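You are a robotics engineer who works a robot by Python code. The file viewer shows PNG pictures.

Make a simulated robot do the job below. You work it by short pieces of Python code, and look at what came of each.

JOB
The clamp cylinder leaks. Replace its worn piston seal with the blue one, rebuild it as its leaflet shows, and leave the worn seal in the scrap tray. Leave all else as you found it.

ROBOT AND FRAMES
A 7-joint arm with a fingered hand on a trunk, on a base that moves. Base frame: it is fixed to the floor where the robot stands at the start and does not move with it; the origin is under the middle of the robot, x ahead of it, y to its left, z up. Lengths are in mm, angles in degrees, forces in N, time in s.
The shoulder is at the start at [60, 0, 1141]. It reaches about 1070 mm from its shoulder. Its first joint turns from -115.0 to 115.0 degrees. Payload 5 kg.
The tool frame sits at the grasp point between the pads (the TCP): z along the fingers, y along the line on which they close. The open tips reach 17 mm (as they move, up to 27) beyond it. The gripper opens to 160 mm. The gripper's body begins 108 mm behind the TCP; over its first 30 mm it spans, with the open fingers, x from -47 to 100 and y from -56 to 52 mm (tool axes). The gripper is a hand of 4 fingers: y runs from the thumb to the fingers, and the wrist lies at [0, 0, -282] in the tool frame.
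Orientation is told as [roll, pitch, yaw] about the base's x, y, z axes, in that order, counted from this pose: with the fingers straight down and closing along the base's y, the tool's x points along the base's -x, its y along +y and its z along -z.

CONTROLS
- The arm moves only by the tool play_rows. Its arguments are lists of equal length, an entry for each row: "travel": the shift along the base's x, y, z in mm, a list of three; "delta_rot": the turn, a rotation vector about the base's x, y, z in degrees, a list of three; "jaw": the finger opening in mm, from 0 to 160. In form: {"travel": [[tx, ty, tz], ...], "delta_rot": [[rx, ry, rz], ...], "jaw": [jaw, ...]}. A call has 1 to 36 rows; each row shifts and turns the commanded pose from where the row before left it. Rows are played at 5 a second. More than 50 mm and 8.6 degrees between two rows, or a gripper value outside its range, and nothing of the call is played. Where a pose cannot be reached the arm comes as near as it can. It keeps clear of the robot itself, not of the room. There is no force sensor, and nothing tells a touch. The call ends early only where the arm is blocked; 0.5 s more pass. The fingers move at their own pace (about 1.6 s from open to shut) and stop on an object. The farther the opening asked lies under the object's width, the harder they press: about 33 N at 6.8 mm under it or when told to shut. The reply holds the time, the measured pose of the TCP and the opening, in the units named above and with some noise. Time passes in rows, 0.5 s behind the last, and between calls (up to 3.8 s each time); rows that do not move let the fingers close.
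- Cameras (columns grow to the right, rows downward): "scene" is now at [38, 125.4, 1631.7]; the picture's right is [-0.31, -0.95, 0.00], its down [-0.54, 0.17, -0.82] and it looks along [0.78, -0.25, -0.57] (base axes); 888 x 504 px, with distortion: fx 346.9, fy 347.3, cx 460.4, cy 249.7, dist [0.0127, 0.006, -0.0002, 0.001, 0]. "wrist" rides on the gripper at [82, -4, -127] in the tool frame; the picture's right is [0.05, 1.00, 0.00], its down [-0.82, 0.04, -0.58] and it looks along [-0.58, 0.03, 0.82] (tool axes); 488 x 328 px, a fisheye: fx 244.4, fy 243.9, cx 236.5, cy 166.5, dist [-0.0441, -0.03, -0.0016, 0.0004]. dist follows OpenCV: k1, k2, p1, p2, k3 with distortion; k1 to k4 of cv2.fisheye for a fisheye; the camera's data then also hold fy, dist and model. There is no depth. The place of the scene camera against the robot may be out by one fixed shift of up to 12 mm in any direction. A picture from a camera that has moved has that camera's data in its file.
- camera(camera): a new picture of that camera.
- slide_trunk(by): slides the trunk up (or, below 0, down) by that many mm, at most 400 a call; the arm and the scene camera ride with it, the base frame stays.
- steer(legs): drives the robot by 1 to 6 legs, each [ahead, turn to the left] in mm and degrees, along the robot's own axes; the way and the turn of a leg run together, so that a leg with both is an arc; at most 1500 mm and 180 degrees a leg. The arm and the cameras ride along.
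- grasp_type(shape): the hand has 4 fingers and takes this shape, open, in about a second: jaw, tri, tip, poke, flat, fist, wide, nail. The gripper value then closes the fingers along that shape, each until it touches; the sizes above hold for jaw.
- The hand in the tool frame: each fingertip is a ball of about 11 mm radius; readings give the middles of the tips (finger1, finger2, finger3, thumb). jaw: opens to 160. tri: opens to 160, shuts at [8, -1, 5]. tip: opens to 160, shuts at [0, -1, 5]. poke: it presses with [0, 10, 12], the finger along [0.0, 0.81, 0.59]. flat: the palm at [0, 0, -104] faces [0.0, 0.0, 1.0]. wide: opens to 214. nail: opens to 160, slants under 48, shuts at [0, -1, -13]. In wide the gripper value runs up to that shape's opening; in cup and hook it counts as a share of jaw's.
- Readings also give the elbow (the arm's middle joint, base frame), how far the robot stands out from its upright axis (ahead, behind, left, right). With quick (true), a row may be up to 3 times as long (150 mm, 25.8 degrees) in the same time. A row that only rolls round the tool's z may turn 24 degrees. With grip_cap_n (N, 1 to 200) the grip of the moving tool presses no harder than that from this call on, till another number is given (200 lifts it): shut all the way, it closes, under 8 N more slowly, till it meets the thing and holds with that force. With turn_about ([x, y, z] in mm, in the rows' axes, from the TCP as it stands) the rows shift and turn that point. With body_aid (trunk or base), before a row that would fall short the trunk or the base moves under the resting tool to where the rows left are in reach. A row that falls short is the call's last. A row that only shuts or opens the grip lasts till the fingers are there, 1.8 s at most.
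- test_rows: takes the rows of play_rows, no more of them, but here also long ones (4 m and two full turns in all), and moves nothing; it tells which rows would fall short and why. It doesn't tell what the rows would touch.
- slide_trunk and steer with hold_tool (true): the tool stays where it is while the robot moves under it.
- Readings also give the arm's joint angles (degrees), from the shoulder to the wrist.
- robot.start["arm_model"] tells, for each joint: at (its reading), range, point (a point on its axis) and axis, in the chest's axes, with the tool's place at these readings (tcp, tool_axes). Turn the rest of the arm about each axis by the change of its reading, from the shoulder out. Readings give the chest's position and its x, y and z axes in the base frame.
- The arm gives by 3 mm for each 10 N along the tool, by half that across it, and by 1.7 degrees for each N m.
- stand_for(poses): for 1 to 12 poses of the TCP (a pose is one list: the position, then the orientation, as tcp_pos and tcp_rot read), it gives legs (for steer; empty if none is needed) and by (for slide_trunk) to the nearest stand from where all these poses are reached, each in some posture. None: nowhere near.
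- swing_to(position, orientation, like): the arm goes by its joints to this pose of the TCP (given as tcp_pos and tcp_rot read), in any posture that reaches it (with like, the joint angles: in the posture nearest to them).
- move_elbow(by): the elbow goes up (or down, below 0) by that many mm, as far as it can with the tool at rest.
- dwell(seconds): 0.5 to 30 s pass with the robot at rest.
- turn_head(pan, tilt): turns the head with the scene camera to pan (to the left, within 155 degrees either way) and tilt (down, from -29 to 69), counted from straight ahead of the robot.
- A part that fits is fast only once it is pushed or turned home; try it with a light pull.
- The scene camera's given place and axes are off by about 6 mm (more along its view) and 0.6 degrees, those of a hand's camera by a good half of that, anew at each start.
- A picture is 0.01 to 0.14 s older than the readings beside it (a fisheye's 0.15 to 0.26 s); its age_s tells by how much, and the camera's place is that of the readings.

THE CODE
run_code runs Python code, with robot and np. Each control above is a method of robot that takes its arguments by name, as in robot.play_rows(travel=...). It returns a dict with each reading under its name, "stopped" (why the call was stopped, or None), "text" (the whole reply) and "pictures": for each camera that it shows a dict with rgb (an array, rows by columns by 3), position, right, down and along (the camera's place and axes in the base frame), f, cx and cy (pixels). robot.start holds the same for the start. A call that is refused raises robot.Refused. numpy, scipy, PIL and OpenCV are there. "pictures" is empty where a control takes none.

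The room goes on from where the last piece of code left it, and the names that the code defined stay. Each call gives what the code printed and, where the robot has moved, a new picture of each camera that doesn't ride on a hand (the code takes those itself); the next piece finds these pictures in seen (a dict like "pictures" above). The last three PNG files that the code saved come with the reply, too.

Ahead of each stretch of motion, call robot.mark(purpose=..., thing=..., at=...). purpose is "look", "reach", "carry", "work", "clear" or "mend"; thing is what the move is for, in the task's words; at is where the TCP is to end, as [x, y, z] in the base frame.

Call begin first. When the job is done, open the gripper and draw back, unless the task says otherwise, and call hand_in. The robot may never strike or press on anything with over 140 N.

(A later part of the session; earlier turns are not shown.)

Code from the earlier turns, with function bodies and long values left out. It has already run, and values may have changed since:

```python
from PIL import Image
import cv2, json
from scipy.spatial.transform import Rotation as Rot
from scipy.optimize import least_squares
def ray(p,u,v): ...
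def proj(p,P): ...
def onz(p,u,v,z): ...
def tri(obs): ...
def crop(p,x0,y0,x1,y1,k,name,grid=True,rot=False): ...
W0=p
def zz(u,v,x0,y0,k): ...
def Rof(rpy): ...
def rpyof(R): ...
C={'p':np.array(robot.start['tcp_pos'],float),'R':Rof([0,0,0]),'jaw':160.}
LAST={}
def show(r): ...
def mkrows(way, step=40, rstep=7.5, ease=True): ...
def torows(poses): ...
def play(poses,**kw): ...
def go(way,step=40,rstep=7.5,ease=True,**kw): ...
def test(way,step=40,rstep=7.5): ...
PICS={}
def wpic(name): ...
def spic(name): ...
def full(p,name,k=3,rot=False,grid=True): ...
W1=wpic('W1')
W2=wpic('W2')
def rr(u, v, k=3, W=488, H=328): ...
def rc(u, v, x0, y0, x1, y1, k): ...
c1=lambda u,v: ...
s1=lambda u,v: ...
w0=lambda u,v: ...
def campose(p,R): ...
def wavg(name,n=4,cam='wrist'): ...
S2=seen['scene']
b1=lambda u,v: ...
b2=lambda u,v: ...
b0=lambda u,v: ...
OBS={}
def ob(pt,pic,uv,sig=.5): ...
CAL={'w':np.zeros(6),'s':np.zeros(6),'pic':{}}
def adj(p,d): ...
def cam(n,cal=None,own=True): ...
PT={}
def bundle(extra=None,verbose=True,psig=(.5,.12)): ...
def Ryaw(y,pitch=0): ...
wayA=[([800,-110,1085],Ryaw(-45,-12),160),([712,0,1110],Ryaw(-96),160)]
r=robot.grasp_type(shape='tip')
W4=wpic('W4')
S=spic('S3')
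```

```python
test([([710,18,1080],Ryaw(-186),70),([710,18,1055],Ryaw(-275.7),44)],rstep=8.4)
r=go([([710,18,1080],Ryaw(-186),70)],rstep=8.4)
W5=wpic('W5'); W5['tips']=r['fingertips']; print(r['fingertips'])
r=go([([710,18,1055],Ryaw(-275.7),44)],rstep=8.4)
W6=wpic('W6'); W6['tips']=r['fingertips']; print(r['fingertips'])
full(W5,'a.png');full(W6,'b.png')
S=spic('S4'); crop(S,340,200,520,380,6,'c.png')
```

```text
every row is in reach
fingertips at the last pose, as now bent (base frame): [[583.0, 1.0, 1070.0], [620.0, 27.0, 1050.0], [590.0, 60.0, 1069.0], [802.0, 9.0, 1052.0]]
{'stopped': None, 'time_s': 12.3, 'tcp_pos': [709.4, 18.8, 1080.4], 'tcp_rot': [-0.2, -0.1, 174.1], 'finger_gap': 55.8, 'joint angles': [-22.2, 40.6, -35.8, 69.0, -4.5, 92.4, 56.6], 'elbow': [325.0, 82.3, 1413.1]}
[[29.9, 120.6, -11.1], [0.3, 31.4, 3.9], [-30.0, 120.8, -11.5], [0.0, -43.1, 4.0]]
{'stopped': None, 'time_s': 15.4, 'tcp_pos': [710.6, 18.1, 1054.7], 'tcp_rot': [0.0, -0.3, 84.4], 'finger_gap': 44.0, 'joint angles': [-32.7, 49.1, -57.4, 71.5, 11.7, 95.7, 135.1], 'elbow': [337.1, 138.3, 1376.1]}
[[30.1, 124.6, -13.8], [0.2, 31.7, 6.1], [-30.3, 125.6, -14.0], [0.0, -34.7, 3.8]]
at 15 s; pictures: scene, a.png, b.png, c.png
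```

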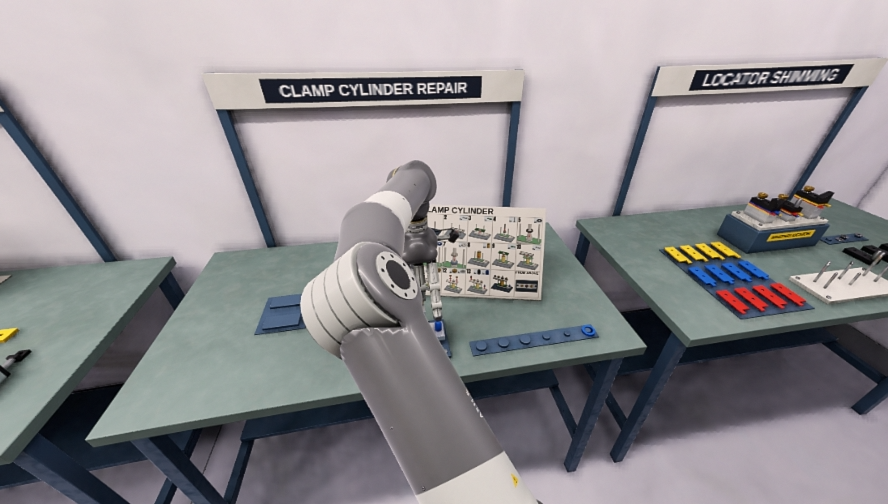

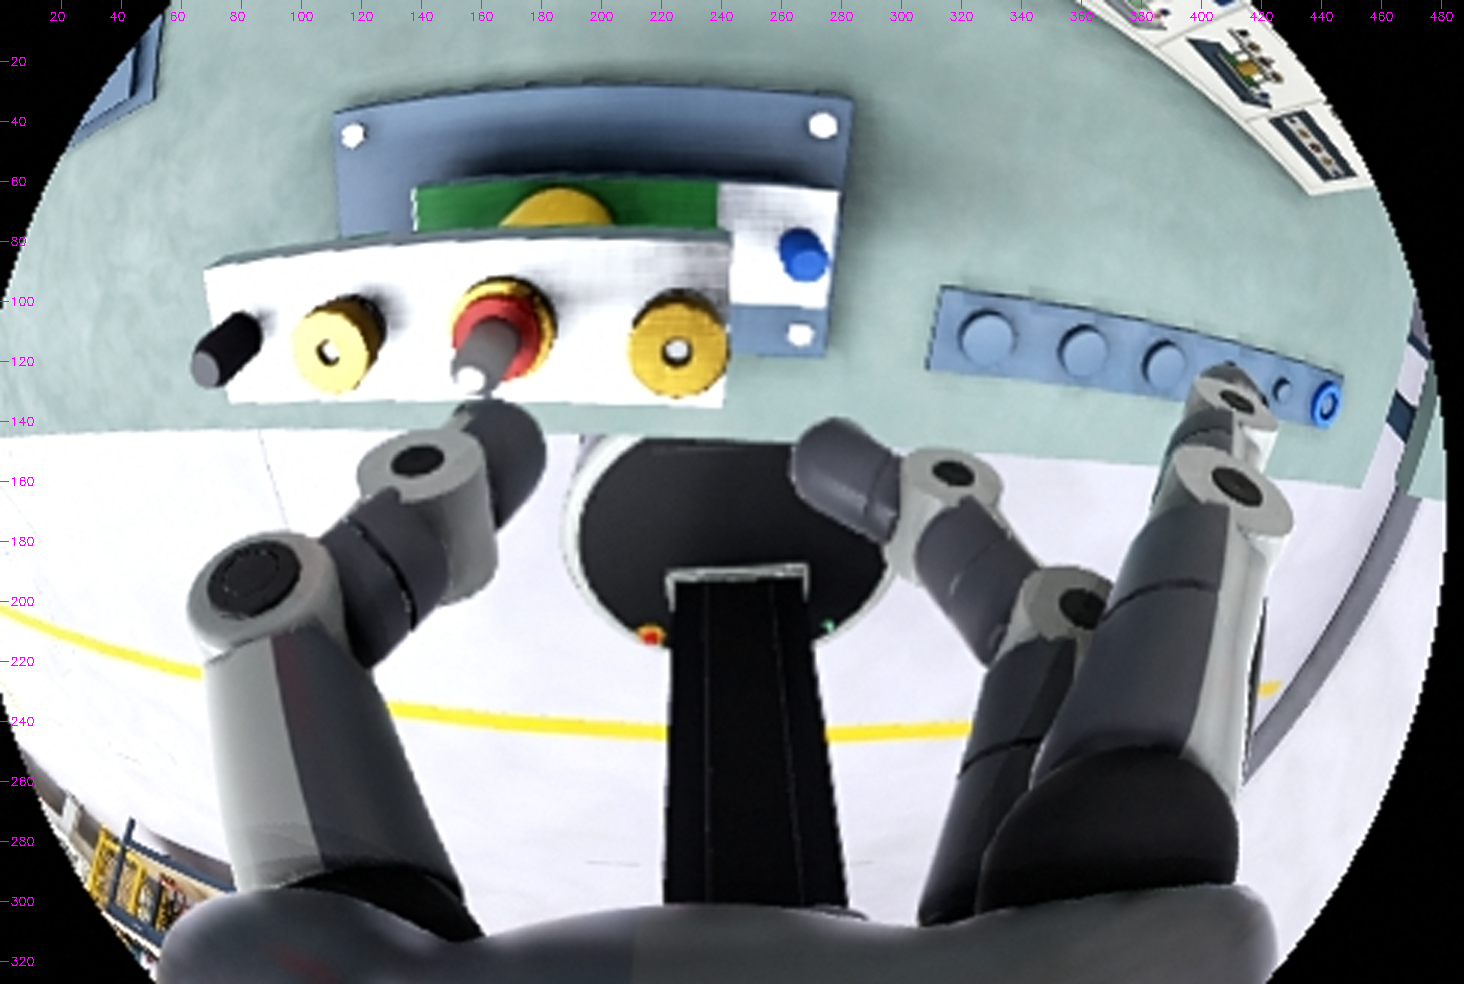

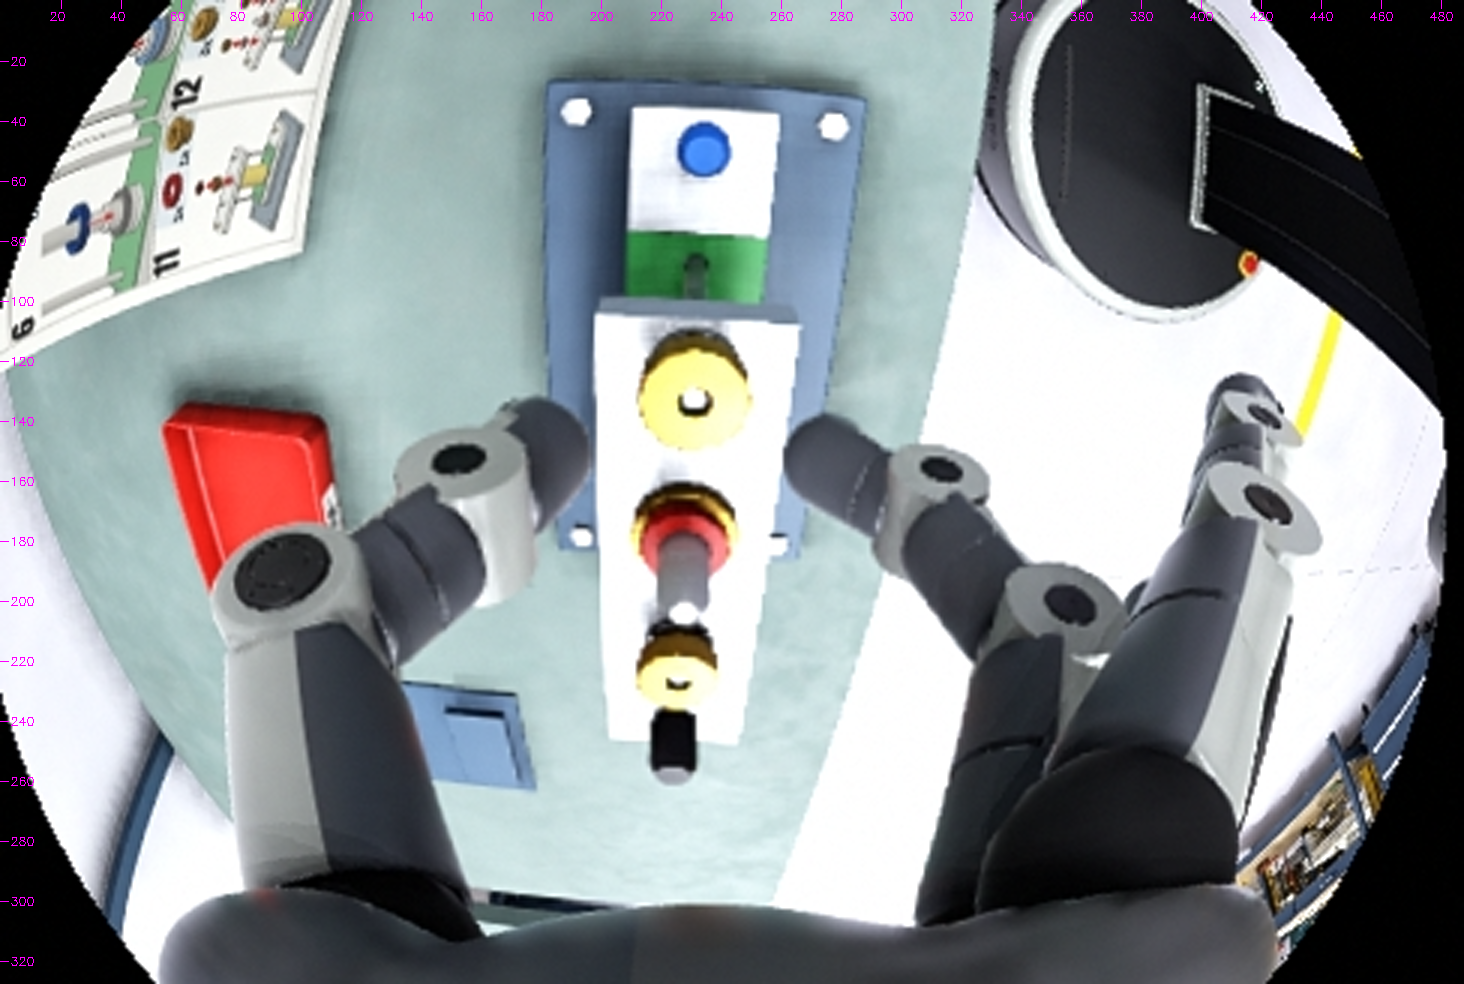

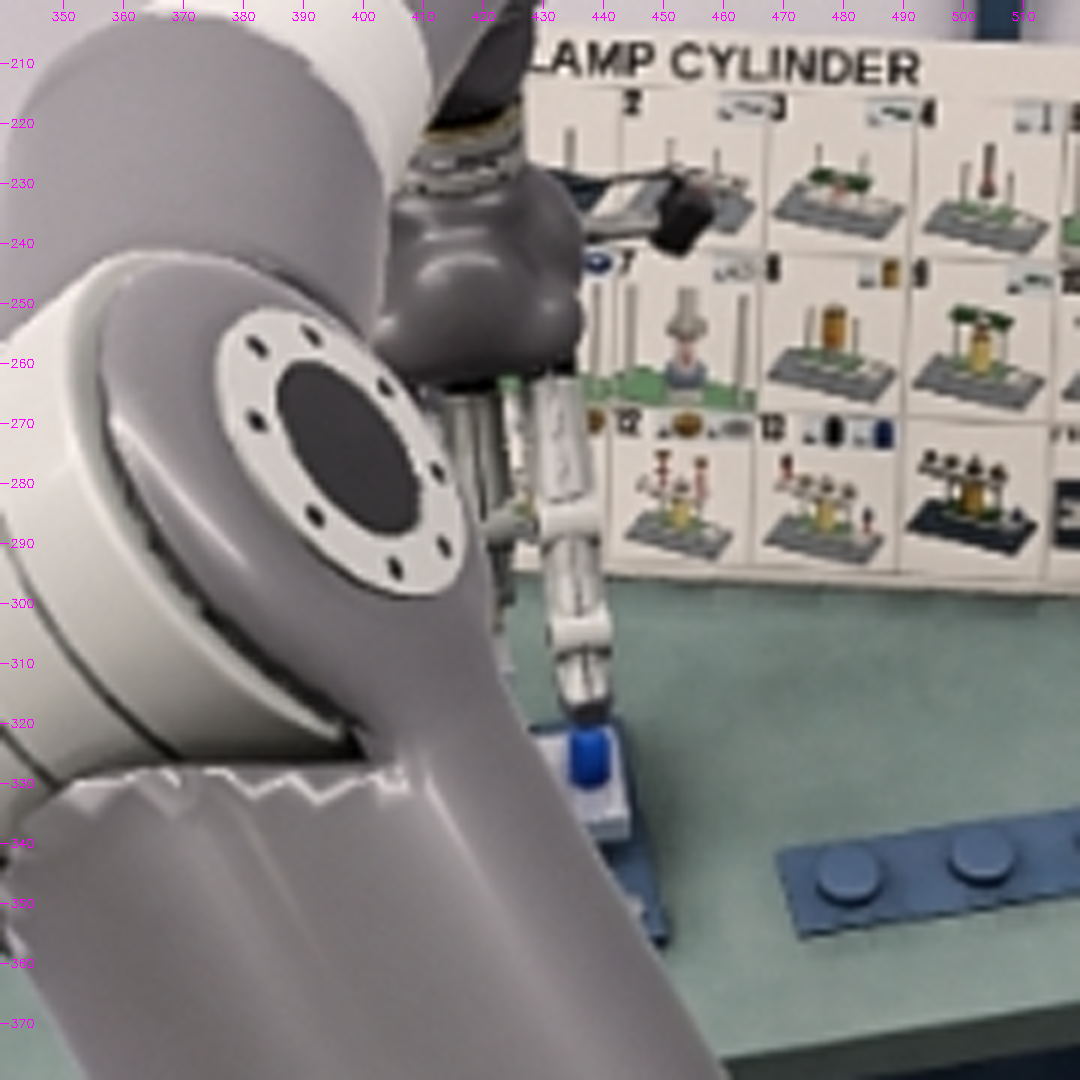

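```python
crop(W4,170,0,290,120,10,'a.png')
crop(W5,55,20,295,150,7,'b.png')
crop(W6,170,15,300,270,6,'c.png')
def toolcam(cal=True):
    q=dict(W6); q['position']=np.array([82,-4,-127.]); q['right'],q['down'],q['along']=TC[:,0],TC[:,1],TC[:,2]
    return adj(q,CAL['w']) if cal else q
r=LAST['r']; Rm=Rof(r['tcp_rot'])
TC=Rm.T@np.stack([W6['right'],W6['down'],W6['along']],1); print(TC.round(4), Rm.T@(W6['position']-np.array(r['tcp_pos'])))
def onx(q,u,v,x):
    o,d=ray(q,u,v); return o+d*(x-o[0])/d[0]
q=toolcam(False)
for n,uv,x in [('f DIP',(942,469),11),('f PIP',(1070,603),12),('t DIP',(459,459),12),('t PIP',(282,570),14),('f tip',(832,458),0),('t tip',(542,448),0)]:
    print(n,onx(q,*w0(*uv),x).round(1))
print(proj(q,[[0,31.7,6],[0,-34.7,3.8]])*3+1)
```

```text
[[ 0.0502 -0.8157 -0.5762]
 [ 0.9988  0.0399  0.0306]
 [-0.002  -0.577   0.8167]] [  82.02998899   -1.88017935 -130.3312926 ]
f DIP [ 11.   44.4 -12.7]
f PIP [ 12.   56.4 -51.9]
t DIP [ 12.  -46.5 -17.7]
t PIP [ 14.  -66.7 -53.8]
f tip [ 0.  26.9  7.1]
t tip [  0.  -36.1   6.4]
[[854.31290376 461.80774848]
 [546.22328128 454.5845536 ]]
at 15 s; pictures: a.png, b.png, c.png
```

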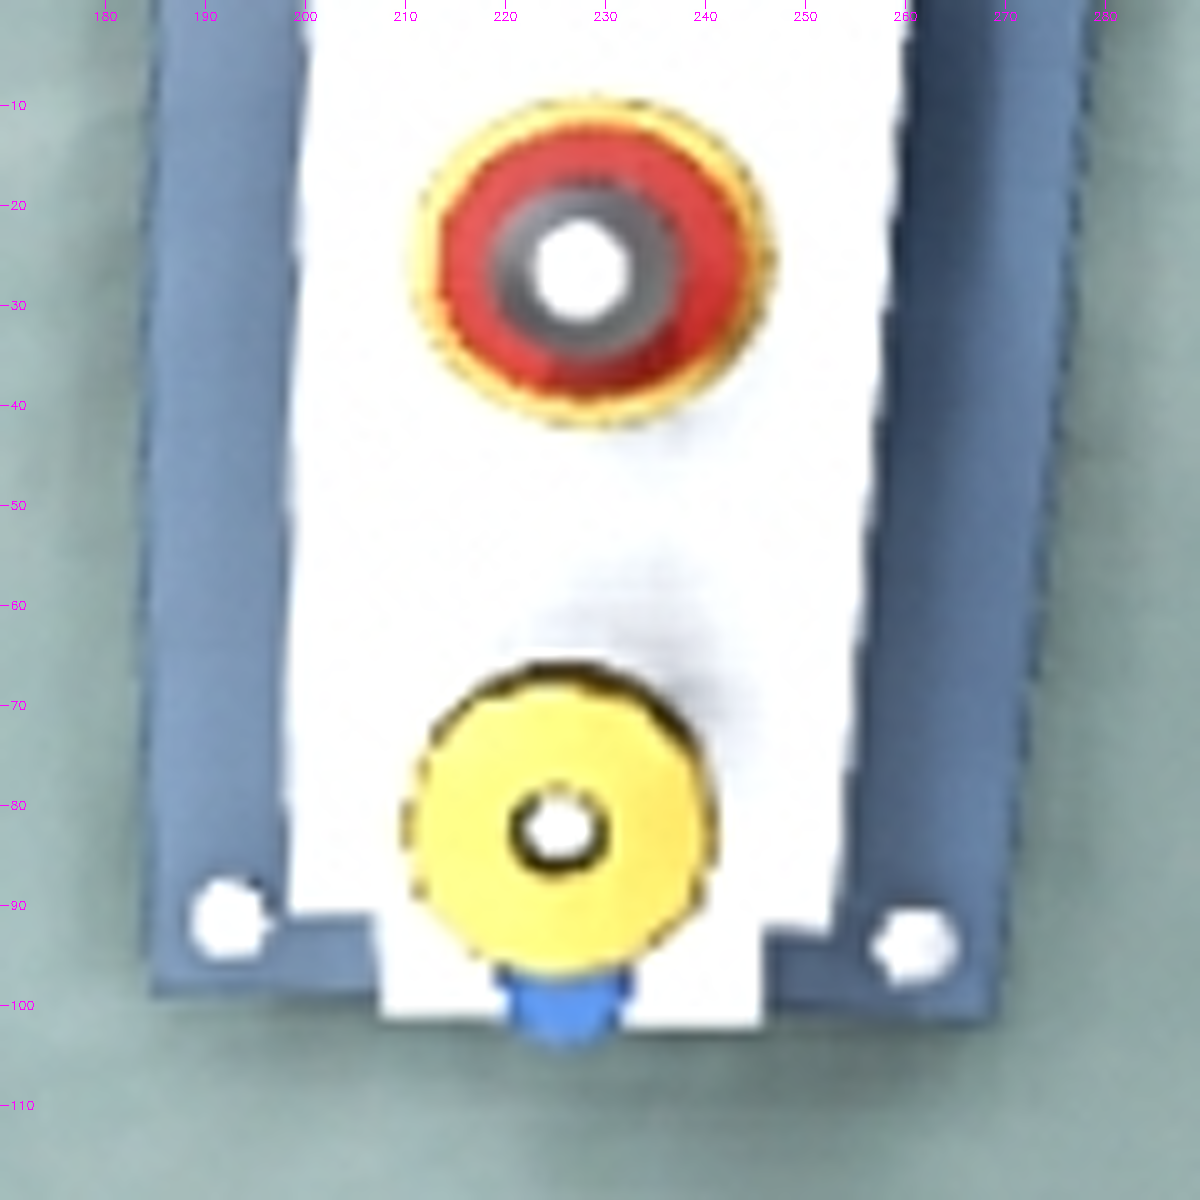

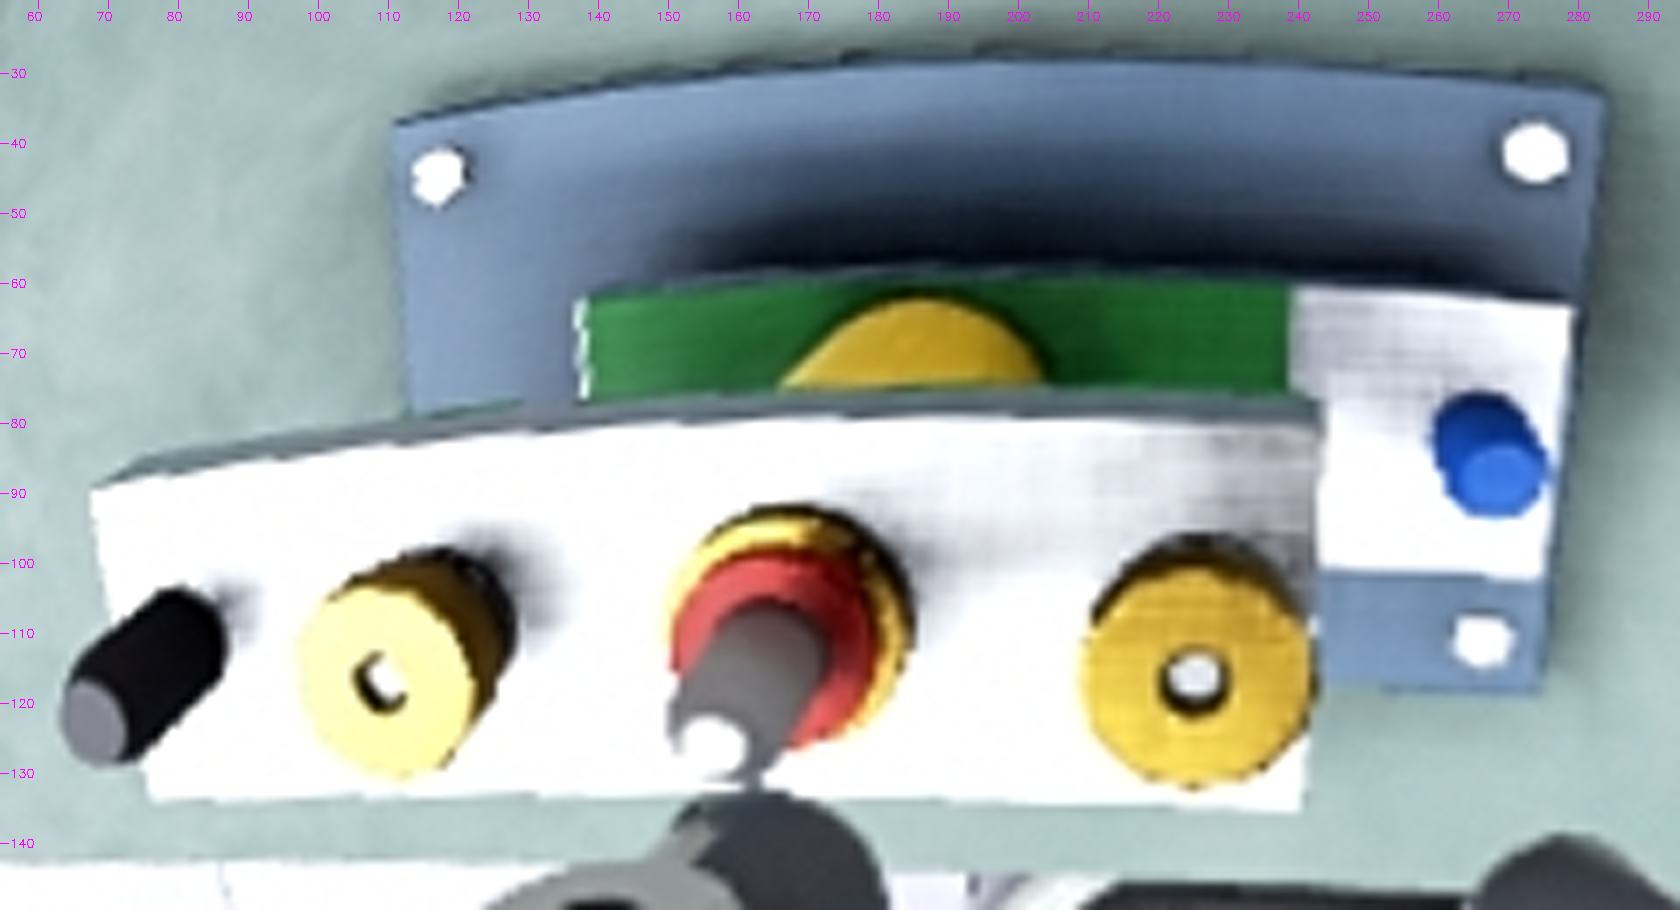

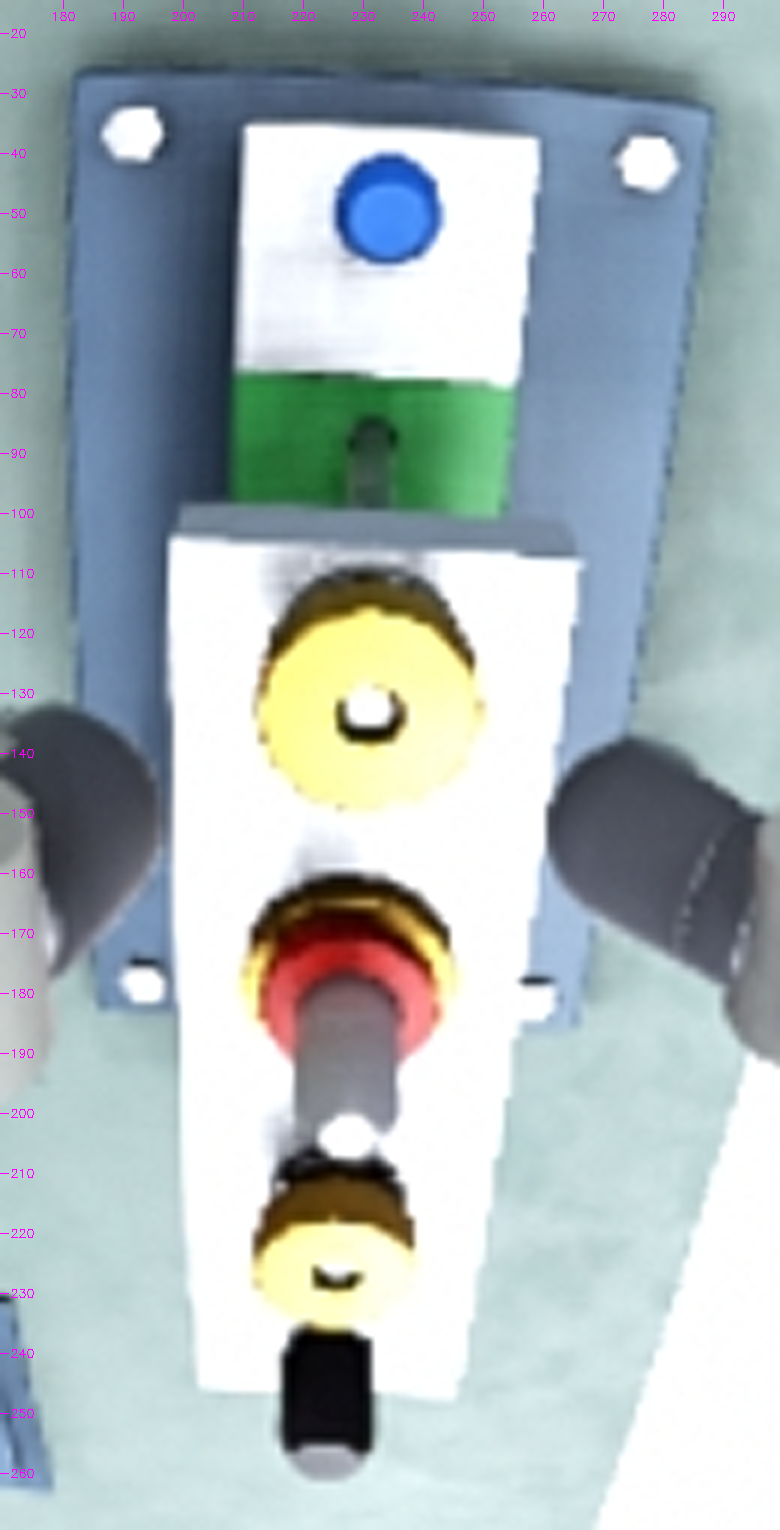

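```python
print(W6['position'],W6['age_s'])
for i in range(3):
    r=robot.dwell(seconds=.5)
    p=wpic('tmp'); Rm=Rof(r['tcp_rot'])
    print(r['time_s'],r['tcp_pos'],r['tcp_rot'],r['chest position'],p['position'],(Rm.T@(p['position']-np.array(r['tcp_pos']))).round(1),r['fingertips'])
    print(np.abs(p['rgb'].astype(int)-W6['rgb']).mean())
print(C)
print(r['text'])
```

```text
[ 704.4  -64.4 1184.6] 0.212
15.9 [710.7, 17.9, 1054.6] [0.0, -0.2, 84.5] [0.7, -0.1, 1140.8] [ 704.7  -64.5 1184.6] [  82.1   -1.9 -130.3] [[30.1, 124.6, -13.8], [0.2, 31.7, 6.1], [-30.3, 125.6, -14.0], [0.0, -34.7, 3.8]]
4.066483823137411
16.4 [710.7, 17.9, 1054.7] [0.0, -0.2, 84.5] [0.7, -0.1, 1140.8] [ 706.1  -65.3 1183.4] [  82.8   -3.4 -129. ] [[30.1, 124.6, -13.8], [0.2, 31.7, 6.1], [-30.3, 125.6, -14.0], [0.0, -34.7, 3.8]]
5.0791808276689325
16.9 [710.7, 17.9, 1054.7] [0.0, -0.2, 84.5] [0.7, -0.1, 1140.8] [ 706.1  -65.3 1183.4] [  82.8   -3.4 -129. ] [[30.1, 124.6, -13.8], [0.2, 31.7, 6.1], [-30.3, 125.6, -14.0], [0.0, -34.7, 3.8]]
4.125768442622951
{'p': array([ 710.,   18., 1055.]), 'R': array([[-9.93197497e-02, -9.95055570e-01, -6.65804955e-49],
       [-9.95055570e-01,  9.93197497e-02, -6.02657170e-49],
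       [ 6.65804955e-49,  6.02657170e-49, -1.00000000e+00]]), 'jaw': 44.0}
time_s: 16.9
tcp_pos: [710.7, 17.9, 1054.7]
tcp_rot: [0.0, -0.2, 84.5]
finger_gap: 43.8
shape: tip
fingertips: [[30.1, 124.6, -13.8], [0.2, 31.7, 6.1], [-30.3, 125.6, -14.0], [0.0, -34.7, 3.8]]
joint angles: [-32.6, 49.1, -57.4, 71.4, 11.7, 95.6, 135.0]
elbow: [337.1, 138.3, 1376.1]
trunk travel left (down, up): [-750.0, 240.0]
robot x, y, heading: [-0.3, -2.3, -0.1]
stands out: [797.0, 302.0, 345.0, 345.0]
chest position: [0.7, -0.1, 1140.8]
chest axes: [[1.0, 0.0, -0.0001], [0.0, 1.0, -0.0001], [0.0001, 0.0001, 1.0]]
head pan, tilt: [-17.8, 34.8]
at 17 s; pictures: scene
```

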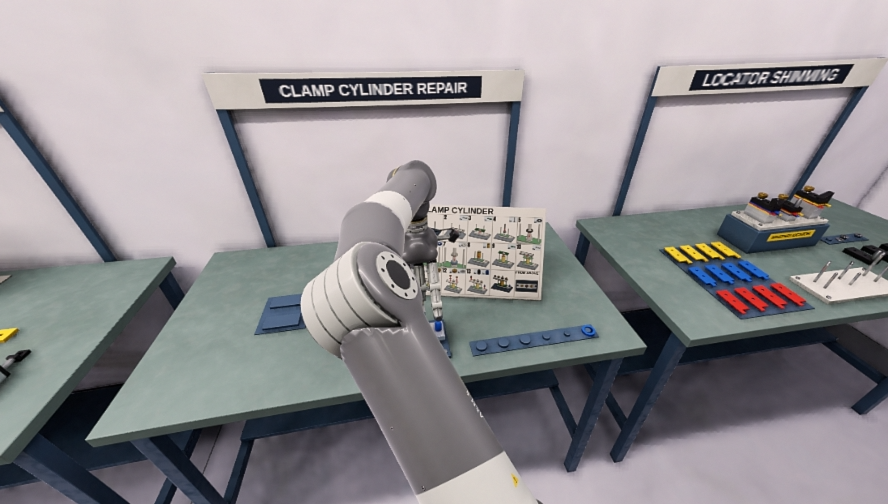

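```python
TCPS={'W0':([488.3,242.6,1104.0],[-0.05,0.05,0.0]),'W1':([558.3,70.8,1119.0],[0.1,-9.9,-5.0]),'W2':([629.8,-122.7,1102.6],[0.2,-24.9,-14.0]),'W3':([863.8,-138.9,1019.7],[-0.3,-24.8,-18.6]),
'W4':([712.6,0.85,1110.2],[0.05,-0.3,-95.9]),'W5':([709.4,18.8,1080.4],[-0.2,-0.1,174.1]),'W6':([710.7,18.0,1054.7],[0.0,-0.25,84.45])}
As=[];ps=[]
for n,(p,e) in TCPS.items():
    q=PICS[n];Rm=Rof(e); A=Rm.T@np.stack([q['right'],q['down'],q['along']],1); As.append(A); ps.append(Rm.T@(q['position']-np.array(p)))
TC=Rot.from_matrix(np.array(As)).mean().as_matrix()
for n,A,p in zip(TCPS,As,ps): print(n,p.round(1),np.degrees(Rot.from_matrix(TC.T@A).as_rotvec()).round(2))
MP=np.array([82,-4,-127.])
def setpose(q,p,R):
    q['tp']=np.array(p,float);q['tR']=R
    q['position']=q['tp']+R@MP; A=R@TC; q['right'],q['down'],q['along']=A[:,0],A[:,1],A[:,2]
for n,(p,e) in TCPS.items(): setpose(PICS[n],p,Rof(e))
def wpic(name):
    q=dict(robot.camera(camera='wrist')['pictures']['wrist']); r=LAST['r']
    q['given']=q['position'].copy(); setpose(q,r['tcp_pos'],Rof(r['tcp_rot'])); q['tips']=r.get('fingertips'); q['cmd']=(C['p'].copy(),C['R'].copy(),C['jaw'])
    d=np.linalg.norm(q['given']-q['position'])
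    if d>4: print('camera place differs',d)
    PICS[name]=q; return q
c4=lambda u,v: zz(u,v,170,0,10); c5=lambda u,v: zz(u,v,55,20,7); c6=lambda u,v: zz(u,v,170,15,6)
for pt,l in {
'nutR':[('W4',c4(559,831)),('W5',c5(1195,682)),('W6',c6(370,713))],
'nutL':[('W5',c5(383,683)),('W6',c6(337,1274))],
'rodtop':[('W4',c4(580,270)),('W5',c5(714,748)),('W6',c6(348,1137))],
'boltNR':[('W4',c4(229,918)),('W5',c5(1482,641)),('W6',c6(647,163))],
'boltFR':[('W4',c4(914,945)),('W5',c5(1535,153)),('W6',c6(133,133))],
'boltFL':[('W5',c5(438,176)),('W6',c6(143,984))],
'headNR':[('W4',c4(288,914)),('W5',c5(1301,811)),('W6',c6(582,559))],
'headFR':[('W4',c4(832,935)),('W5',c5(1326,425)),('W6',c6(168,536))],
'headNL':[('W5',c5(151,801)),('W6',c6(458,1398))],
'headFL':[('W5',c5(90,491)),('W6',c6(198,1388))],
'footNR':[('W4',c4(381,1019)),('W5',c5(1541,578)),('W6',c6(540,138))],
'footFR':[('W4',c4(763,1029)),('W5',c5(1574,307)),('W6',c6(244,124))],
'gaskFR':[('W5',c5(1290,288)),('W6',c6(235,371))],
'gaskNR':[('W6',c6(517,386))],
'black':[('W5',c5(94,722)),('W6',c6(326,1461))],
'blue':[('W5',c5(1501,480)),('W6',c6(388,220))],
'plateNR':[('W4',c4(152,997)),('W5',c5(1542,693)),('W6',c6(714,108))],
'plateFR':[('W4',c4(997,1022)),('W5',c5(1606,98)),('W6',c6(75,76))],
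'peg1':[('W4',w0(595,436)),('W5',w0(988,340))],
'peg2':[('W4',w0(598,522)),('W5',w0(1082,351))],
'peg3':[('W4',w0(601,594)),('W5',w0(1164,366))],
'peg4':[('W4',w0(605,654))],
'peg5':[('W4',w0(608,704)),('W5',w0(1283,390))],
'seal':[('W4',w0(610,751)),('W5',w0(1327,404))],
'seal6':[('W6',w0(79,228))],
'icon11':[('W4',w0(1123,358)),('W6',w0(173,190))],
'icon11b':[('W4',w0(1102,402)),('W6',w0(180,133))],
'restFR':[('W6',w0(404,682))],'restNR':[('W6',w0(517,692))],'restNL':[('W6',w0(536,790))],
}.items():
    for pic,uv in l: ob(pt,pic,uv,.35 if pt[:3] in('nut','rod','bol','hea','foo') else .6)
del OBS['trayNL']['W0']
bundle(psig=(.4,.12))
print({k:v.round(2) for k,v in CAL['pic'].items()})
```

```text
W0 [  83.3   -3.9 -127.9] [-0.03 -0.01 -0.01]
W1 [  82.3   -5.  -128.7] [-0.06  0.05  0.03]
W2 [  82.8   -5.1 -127.4] [-0.08 -0.15 -0.08]
W3 [  81.7   -4.7 -129.3] [ 0.16  0.03 -0.  ]
W4 [  80.6   -4.4 -127.8] [-0.   -0.08 -0.16]
W5 [  83.    -3.5 -127.6] [0.06 0.17 0.1 ]
W6 [  82.1   -1.7 -130.3] [-0.05 -0.    0.13]
w [ 3.21 -0.61 -2.17 -0.15  0.55  0.28] +- [0.41 1.23 1.37 0.09 0.11 0.12] s [  0.41 -11.36  -3.44  -0.11   0.05  -1.08] cost 124.7 218
boltNL [672.3 196.9 864.9] [1.4 0.9 2.8] {'W1': 0.1, 'W2': 0.2, 'W0': 0.2, 'S1': 0.3}
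boltNR [648.7 -31.4 864.3] [0.5 0.5 2.3] {'W1': 0.1, 'W2': 0.1, 'S1': 0.3, 'W4': 0.4, 'W5': 0.3, 'W6': 0.1}
boltFL [782.7 185.9 864.1] [0.8 0.9 2.4] {'W1': 0.5, 'W0': 0.5, 'S1': 0.1, 'W5': 0.2, 'W6': 0.3}
plateNL [659.9 213.1 859.6] [1.7 1.4 3.2] {'W1': 0.1, 'W2': 0.2, 'S1': 0.5}
plateNR [632.9 -44.8 858.6] [0.6 0.6 2.4] {'W1': 0.4, 'W2': 0.2, 'S1': 0.8, 'W4': 0.6, 'W5': 0.8, 'W6': 0.2}
nutL [ 721.1  131.7 1017.5] [0.5 0.6 2. ] {'W1': 0.3, 'W2': 0.8, 'S1': 0.5, 'W5': 0.1, 'W6': 0.3}
nutR [ 709.4   22.3 1017.3] [0.4 0.4 2. ] {'W1': 0.3, 'S1': 0.4, 'W4': 0.1, 'W5': 0.1, 'W6': 0.2}
headNL [700.1 198.8 997.5] [0.7 0.8 2. ] {'W1': 0.7, 'W2': 0.1, 'S1': 0.4, 'W5': 0.1, 'W6': 0.3}
headNR [679.9  10.1 997.3] [0.4 0.4 2. ] {'W1': 0.5, 'W2': 0.5, 'S1': 0.2, 'W4': 0.2, 'W5': 0.1, 'W6': 0.1}
footNR [674.8 -39.6 894.1] [0.5 0.5 2.2] {'W1': 0.3, 'W2': 0.4, 'S1': 0.2, 'W4': 0.5, 'W5': 0.1, 'W6': 0.0}
gaskNL [693.6 149.3 897.2] [1.7 1.1 3. ] {'W1': 0.1, 'W2': 0.2, 'S1': 0.5}
gaskNR [680.6  13.  895.3] [0.7 0.6 2.4] {'W1': 0.3, 'W2': 0.0, 'W6': 0.3}
gaskFR [736.3   7.  895.9] [0.7 0.6 2.4] {'W1': 0.2, 'W2': 0.3, 'W5': 0.3, 'W6': 0.5}
tieRb [709.7  22.2 897.2] [1.7 0.8 3. ] {'W1': 0.1, 'W2': 0.0}
tieLb [719.2 131.3 899.7] [2.  1.3 3.2] {'W1': 0.2, 'W2': 0.2}
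tgaskNL [693.5 147.3 981.2] [1.7 1.2 2.6] {'W1': 0.1, 'W2': 0.1}
tgaskNR [681.1  11.6 979.6] [1.3 0.6 2.4] {'W1': 0.3, 'W2': 0.2}
rodtop [ 715.1   77.2 1037.9] [0.4 0.4 2. ] {'W1': 0.3, 'W2': 0.3, 'W4': 0.2, 'W5': 0.3, 'W6': 0.1}
black [ 726.2  181.4 1024.2] [0.7 0.9 2. ] {'W1': 1.0, 'W2': 0.2, 'W5': 0.2, 'W6': 0.7}
blue [704.6 -27.6 923.1] [0.6 0.5 2.2] {'W1': 0.2, 'W2': 0.2, 'W5': 0.1, 'W6': 0.2}
restNL [875.6 482.1 850.3] [2.4 2.3 3.1] {'W0': 0.4, 'S1': 0.3, 'W2': 0.7, 'W6': 0.5}
restNR [859.7 341.7 850.3] [2.  1.7 3. ] {'W0': 0.2, 'S1': 0.1, 'W6': 0.2}
restFR [994.4 320.6 865.5] [4.2 2.1 3.3] {'W0': 0.1, 'S1': 1.1, 'W2': 2.5, 'W6': 19.6}
restFL [1025.7  462.3  855.6] [4.7 3.  4.1] {'W0': 0.2, 'S1': 0.1, 'W2': 0.2}
r1NL [883.4 458.7 858.8] [15.5  6.8 13.3] {'W0': 0.1, 'S1': 0.1}
r1NR [867.8 359.2 864. ] [18.6  5.3 16. ] {'W0': 0.4, 'S1': 0.4}
r2NL [972.1 449.3 859.4] [15.6  5.9 11.8] {'W0': 0.1, 'S1': 0.1}
r2NR [964.4 351.4 857.6] [15.7  3.9 12. ] {'W0': 0.3, 'S1': 0.3}
peg1 [ 642.9 -137.2  857.3] [0.8 0.8 2.5] {'W1': 0.5, 'W2': 0.1, 'W0': 0.9, 'S1': 0.1, 'W4': 0.4, 'W5': 0.5}
peg2 [ 636.3 -202.   857.4] [0.9 1.1 2.5] {'W1': 0.6, 'W2': 0.2, 'S1': 0.1, 'W4': 0.1, 'W5': 0.8}
peg3 [ 629.3 -266.7  858.1] [1.  1.4 2.6] {'W1': 0.1, 'W2': 0.4, 'S1': 0.2, 'W4': 0.2, 'W5': 0.5}
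peg4 [ 622.5 -331.8  857.9] [1.3 2.2 3.1] {'W1': 0.3, 'W2': 0.6, 'S1': 0.4, 'W4': 0.4}
peg5 [ 615.1 -399.1  855.1] [1.3 2.7 3. ] {'W1': 0.2, 'W2': 0.5, 'W4': 0.6, 'W5': 0.1}
seal [ 607.1 -464.4  857.6] [1.5 2.6 2.8] {'W1': 0.2, 'W2': 0.2, 'S1': 0.2, 'W4': 0.4, 'W5': 0.1}
trayFL [1075.4  234.1  875. ] [4.9 2.5 4. ] {'W1': 0.1, 'W3': 0.1, 'S1': 0.3, 'W0': 0.3}
trayFR [1040.1   79.1  879.1] [4.2 1.9 3.8] {'W1': 0.2, 'W3': 0.1, 'S1': 0.2, 'W0': 0.3}
trayNL [963.  254.3 877.6] [4.7 2.9 4.4] {'W1': 1.4, 'W3': 0.7, 'S1': 0.4}
trayNR [923.1  96.5 884.5] [3.4 2.3 4. ] {'W1': 1.8, 'W3': 0.5, 'S1': 1.6}
seal6 [960.9 -66.7 975. ] [2.9 0.7 2.8] {'W2': 0.4, 'W1': 0.4, 'W3': 0.3, 'S1': 0.2, 'W6': 0.6}
icon11 [935.5 -59.3 926.2] [1.8 0.7 2.7] {'W2': 0.0, 'W1': 0.4, 'W3': 0.1, 'S1': 0.1, 'W4': 0.3, 'W6': 0.2}
icon11b [926.3 -85.4 927.5] [1.9 0.7 2.8] {'W2': 0.1, 'W1': 0.4, 'W3': 0.2, 'S1': 0.1, 'W4': 0.3, 'W6': 0.7}
boltFR [758.  -43.4 863.7] [0.6 0.6 2.8] {'W4': 0.3, 'W5': 0.1, 'W6': 0.2}
headFR [735.9   4.1 997. ] [0.4 0.4 2.1] {'W4': 0.3, 'W5': 0.4, 'W6': 0.2}
headFL [755.9 191.1 999.4] [0.7 1.6 2.4] {'W5': 0.0, 'W6': 0.1}
footFR [731.3 -45.2 895.8] [0.6 0.5 2.6] {'W4': 0.4, 'W5': 0.2, 'W6': 0.1}
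plateFR [770.6 -58.4 861.3] [0.9 0.8 3.6] {'W4': 0.6, 'W5': 0.3, 'W6': 0.2}
{'S1': array([ 0.  , -0.02, -0.01, -0.  ,  0.  , -0.03]), 'W0': array([-0.09,  0.19, -0.01, -0.14, -0.14, -0.06]), 'W1': array([ 0.11, -0.12, -0.16,  0.07,  0.13,  0.08]), 'W2': array([-0.1 , -0.38,  0.37,  0.18, -0.05, -0.01]), 'W3': array([-0.06, -0.11,  0.02,  0.05, -0.03,  0.03]), 'W4': array([-0.09,  0.03,  0.14, -0.06,  0.01, -0.02]), 'W5': array([ 0.09, -0.1 , -0.34,  0.03,  0.11,  0.16]), 'W6': array([ 0.19,  0.56, -0.06, -0.14,  0.03, -0.13])}
at 17 s; pictures: none, as the robot has not moved
```

```python
del OBS['restFR']['W6']
def sphere_outline(q,c,r,n=60):
    v=np.array(c)-q['position']; d=np.linalg.norm(v); v/=d
    a=np.cross(v,[1,0,0.]);a/=np.linalg.norm(a);b=np.cross(v,a)
    t=np.linspace(0,2*np.pi,n)
    return np.array(c)-v*r*r/d+r*np.sqrt(1-(r/d)**2)*(np.outer(np.cos(t),a)+np.outer(np.sin(t),b))
def circ(c,r,nrm=(0,0,1),n=60):
    nrm=np.array(nrm,float);a=np.cross(nrm,[1,0.3,0.]);a/=np.linalg.norm(a);b=np.cross(nrm,a);t=np.linspace(0,2*np.pi,n)
    return np.array(c,float)+r*(np.outer(np.cos(t),a)+np.outer(np.sin(t),b))
def overlay(q,box,k,curves,name,gamma=1.,dots=True):
    x0,y0,x1,y1=box
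    src=(255*(q['rgb'][y0:y1,x0:x1]/255.)**gamma).astype(np.uint8)
    im=np.ascontiguousarray(cv2.resize(src,None,fx=k,fy=k,interpolation=cv2.INTER_CUBIC))
    cols=[(255,0,255),(0,255,255),(255,128,0),(0,255,0),(255,0,0),(0,0,255)]
    for i,cv in enumerate(curves):
        uv=(proj(q,cv)-[x0,y0]+.5)*k-.5
        if dots:
            for u in uv: cv2.circle(im,(int(round(u[0])),int(round(u[1]))),1,cols[i%6],-1)
        else: cv2.polylines(im,[np.round(uv).astype(np.int32)],False,cols[i%6],1)
    st=10
    for x in range((x0//st+1)*st,x1,st):
        X=int((x-x0+.5)*k); cv2.line(im,(X,0),(X,8),(255,0,255),1); cv2.putText(im,str(x),(X-12,20),0,.4,(255,0,255),1)
    for y in range((y0//st+1)*st,y1,st):
        Y=int((y-y0+.5)*k); cv2.line(im,(0,Y),(8,Y),(255,0,255),1); cv2.putText(im,str(y),(10,Y+4),0,.4,(255,0,255),1)
    if name: Image.fromarray(im).save(name)
    return im
def tipcurves(n,own=False):
    q=cam(n,own=own);p=PICS[n]
    return [sphere_outline(q,p['tp']+p['tR']@np.array(t),11) for t in p['tips']]
q=cam('W6',own=False)
overlay(q,(110,105,350,225),7,tipcurves('W6')+[circ(PT['nutR'],14)],'a.png',.7)
q=cam('W4',own=False)
a=overlay(q,(60,110,140,190),9,tipcurves('W4'),None,.7);b=overlay(q,(330,110,430,190),9,tipcurves('W4'),None,.7)
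Image.fromarray(np.hstack([a,b])).save('b.png')
```

```text
at 17 s; pictures: a.png, b.png
```

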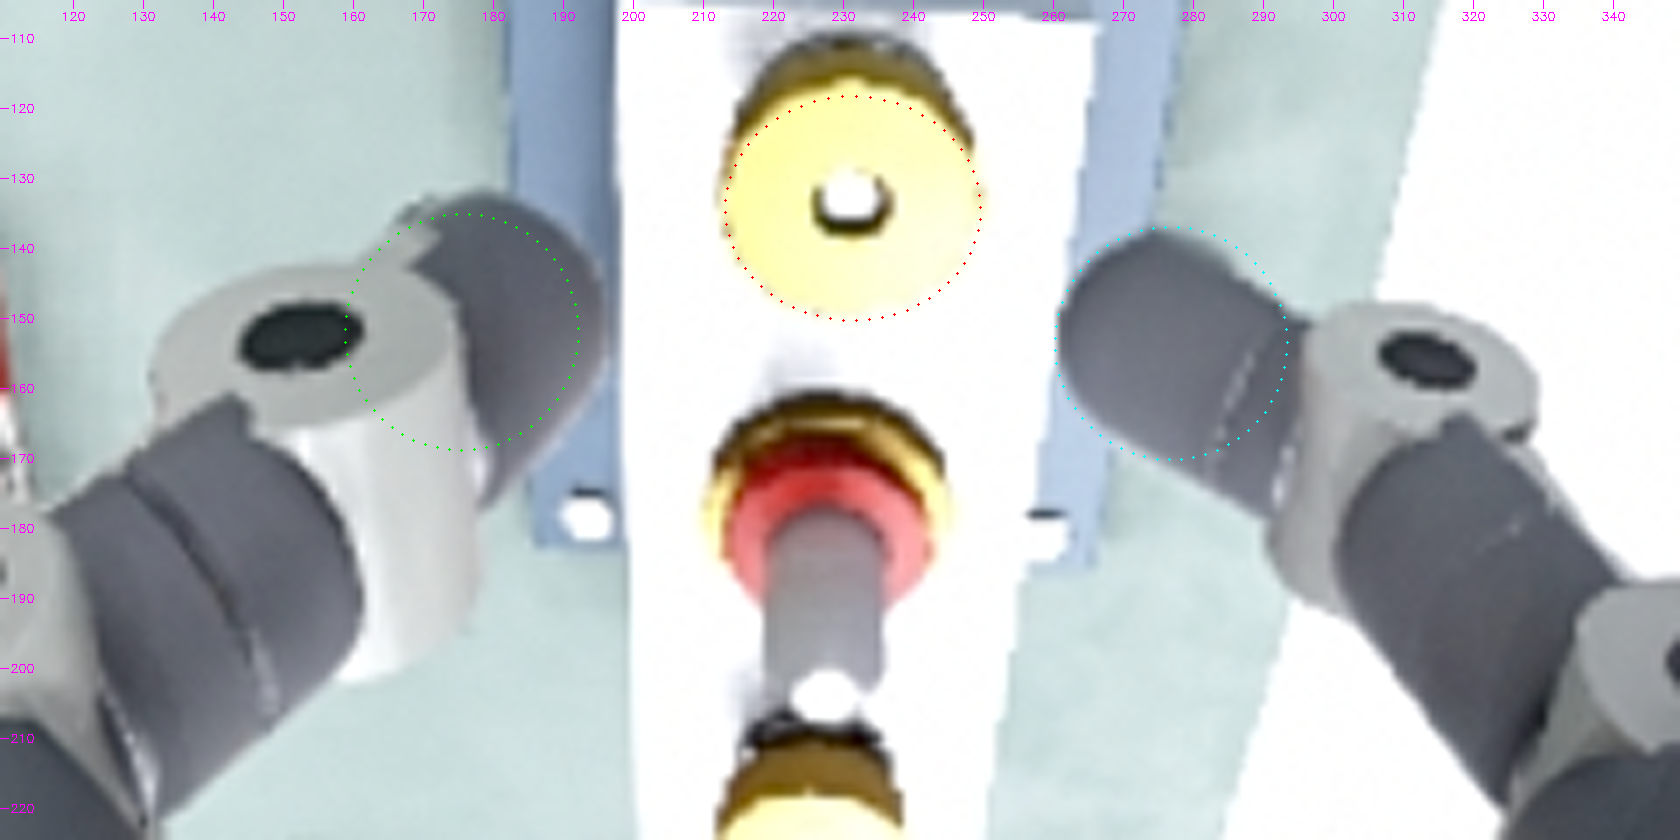

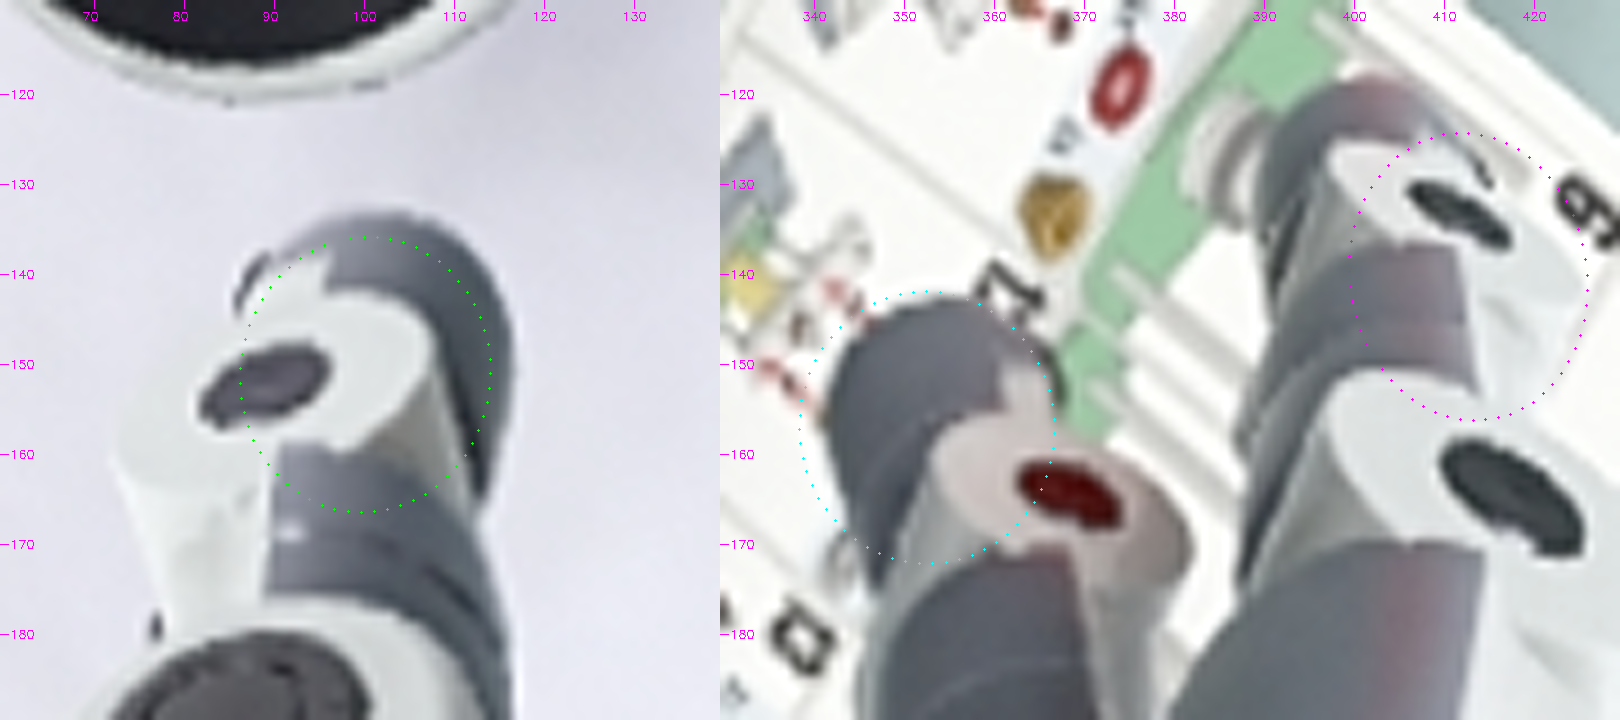

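```python
PC=np.array([0,-0.7,5.])
def at(c,R,pc=None): return np.array(c,float)-R@(PC if pc is None else np.array(pc,float))
NR=np.array([709.5,22.3,1011.5])
for y in (-305,-320,-336):
    print(y); test([(at(NR,Ryaw(y)),Ryaw(y),40)],rstep=8.4)
q=cam('W6',own=False); p=PICS['W6']
def totool(n,u,v,x):
    q=cam(n,own=False);p=PICS[n];o,d=ray(q,u,v);o=p['tR'].T@(o-p['tp']);d=p['tR'].T@d;return o+d*(x-o[0])/d[0]
for n,uv,x in [('f DIP',(942,469),11),('f PIP',(1070,603),12),('t DIP',(459,459),13),('t PIP',(282,570),15)]:
    print(n,totool('W6',*w0(*uv),x).round(1))
overlay(cam('W2'),(385,95,465,140),16,[circ([*PT['nutL'][:2],z],r) for z,r in [(1017.4,14.7),(1006,14.7),(1000,12),(997.5,12)]],'a.png')
overlay(cam('W1'),(185,165,295,205),14,[circ([*PT[k][:2],z],r) for k in ('nutL','nutR') for z,r in [(1017.4,14.7),(1006,14.7),(1000,12)]],'b.png')
```

```text
-305
every row is in reach
fingertips at the last pose, as now bent (base frame): [[590.0, 69.0, 1032.0], [683.0, 41.0, 1012.0], [623.0, 119.0, 1033.0], [737.0, 3.0, 1013.0]]
-320
every row is in reach
fingertips at the last pose, as now bent (base frame): [[606.0, 98.0, 1032.0], [688.0, 47.0, 1012.0], [651.0, 138.0, 1033.0], [731.0, -3.0, 1013.0]]
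-336
every row is in reach
fingertips at the last pose, as now bent (base frame): [[631.0, 124.0, 1032.0], [696.0, 52.0, 1012.0], [685.0, 149.0, 1033.0], [723.0, -8.0, 1013.0]]
f DIP [ 11.   50.1 -11.9]
f PIP [ 12.  62. -52.]
t DIP [ 13.  -42.5 -18.1]
t PIP [ 15.  -63.2 -54.2]
at 17 s; pictures: scene, a.png, b.png
```

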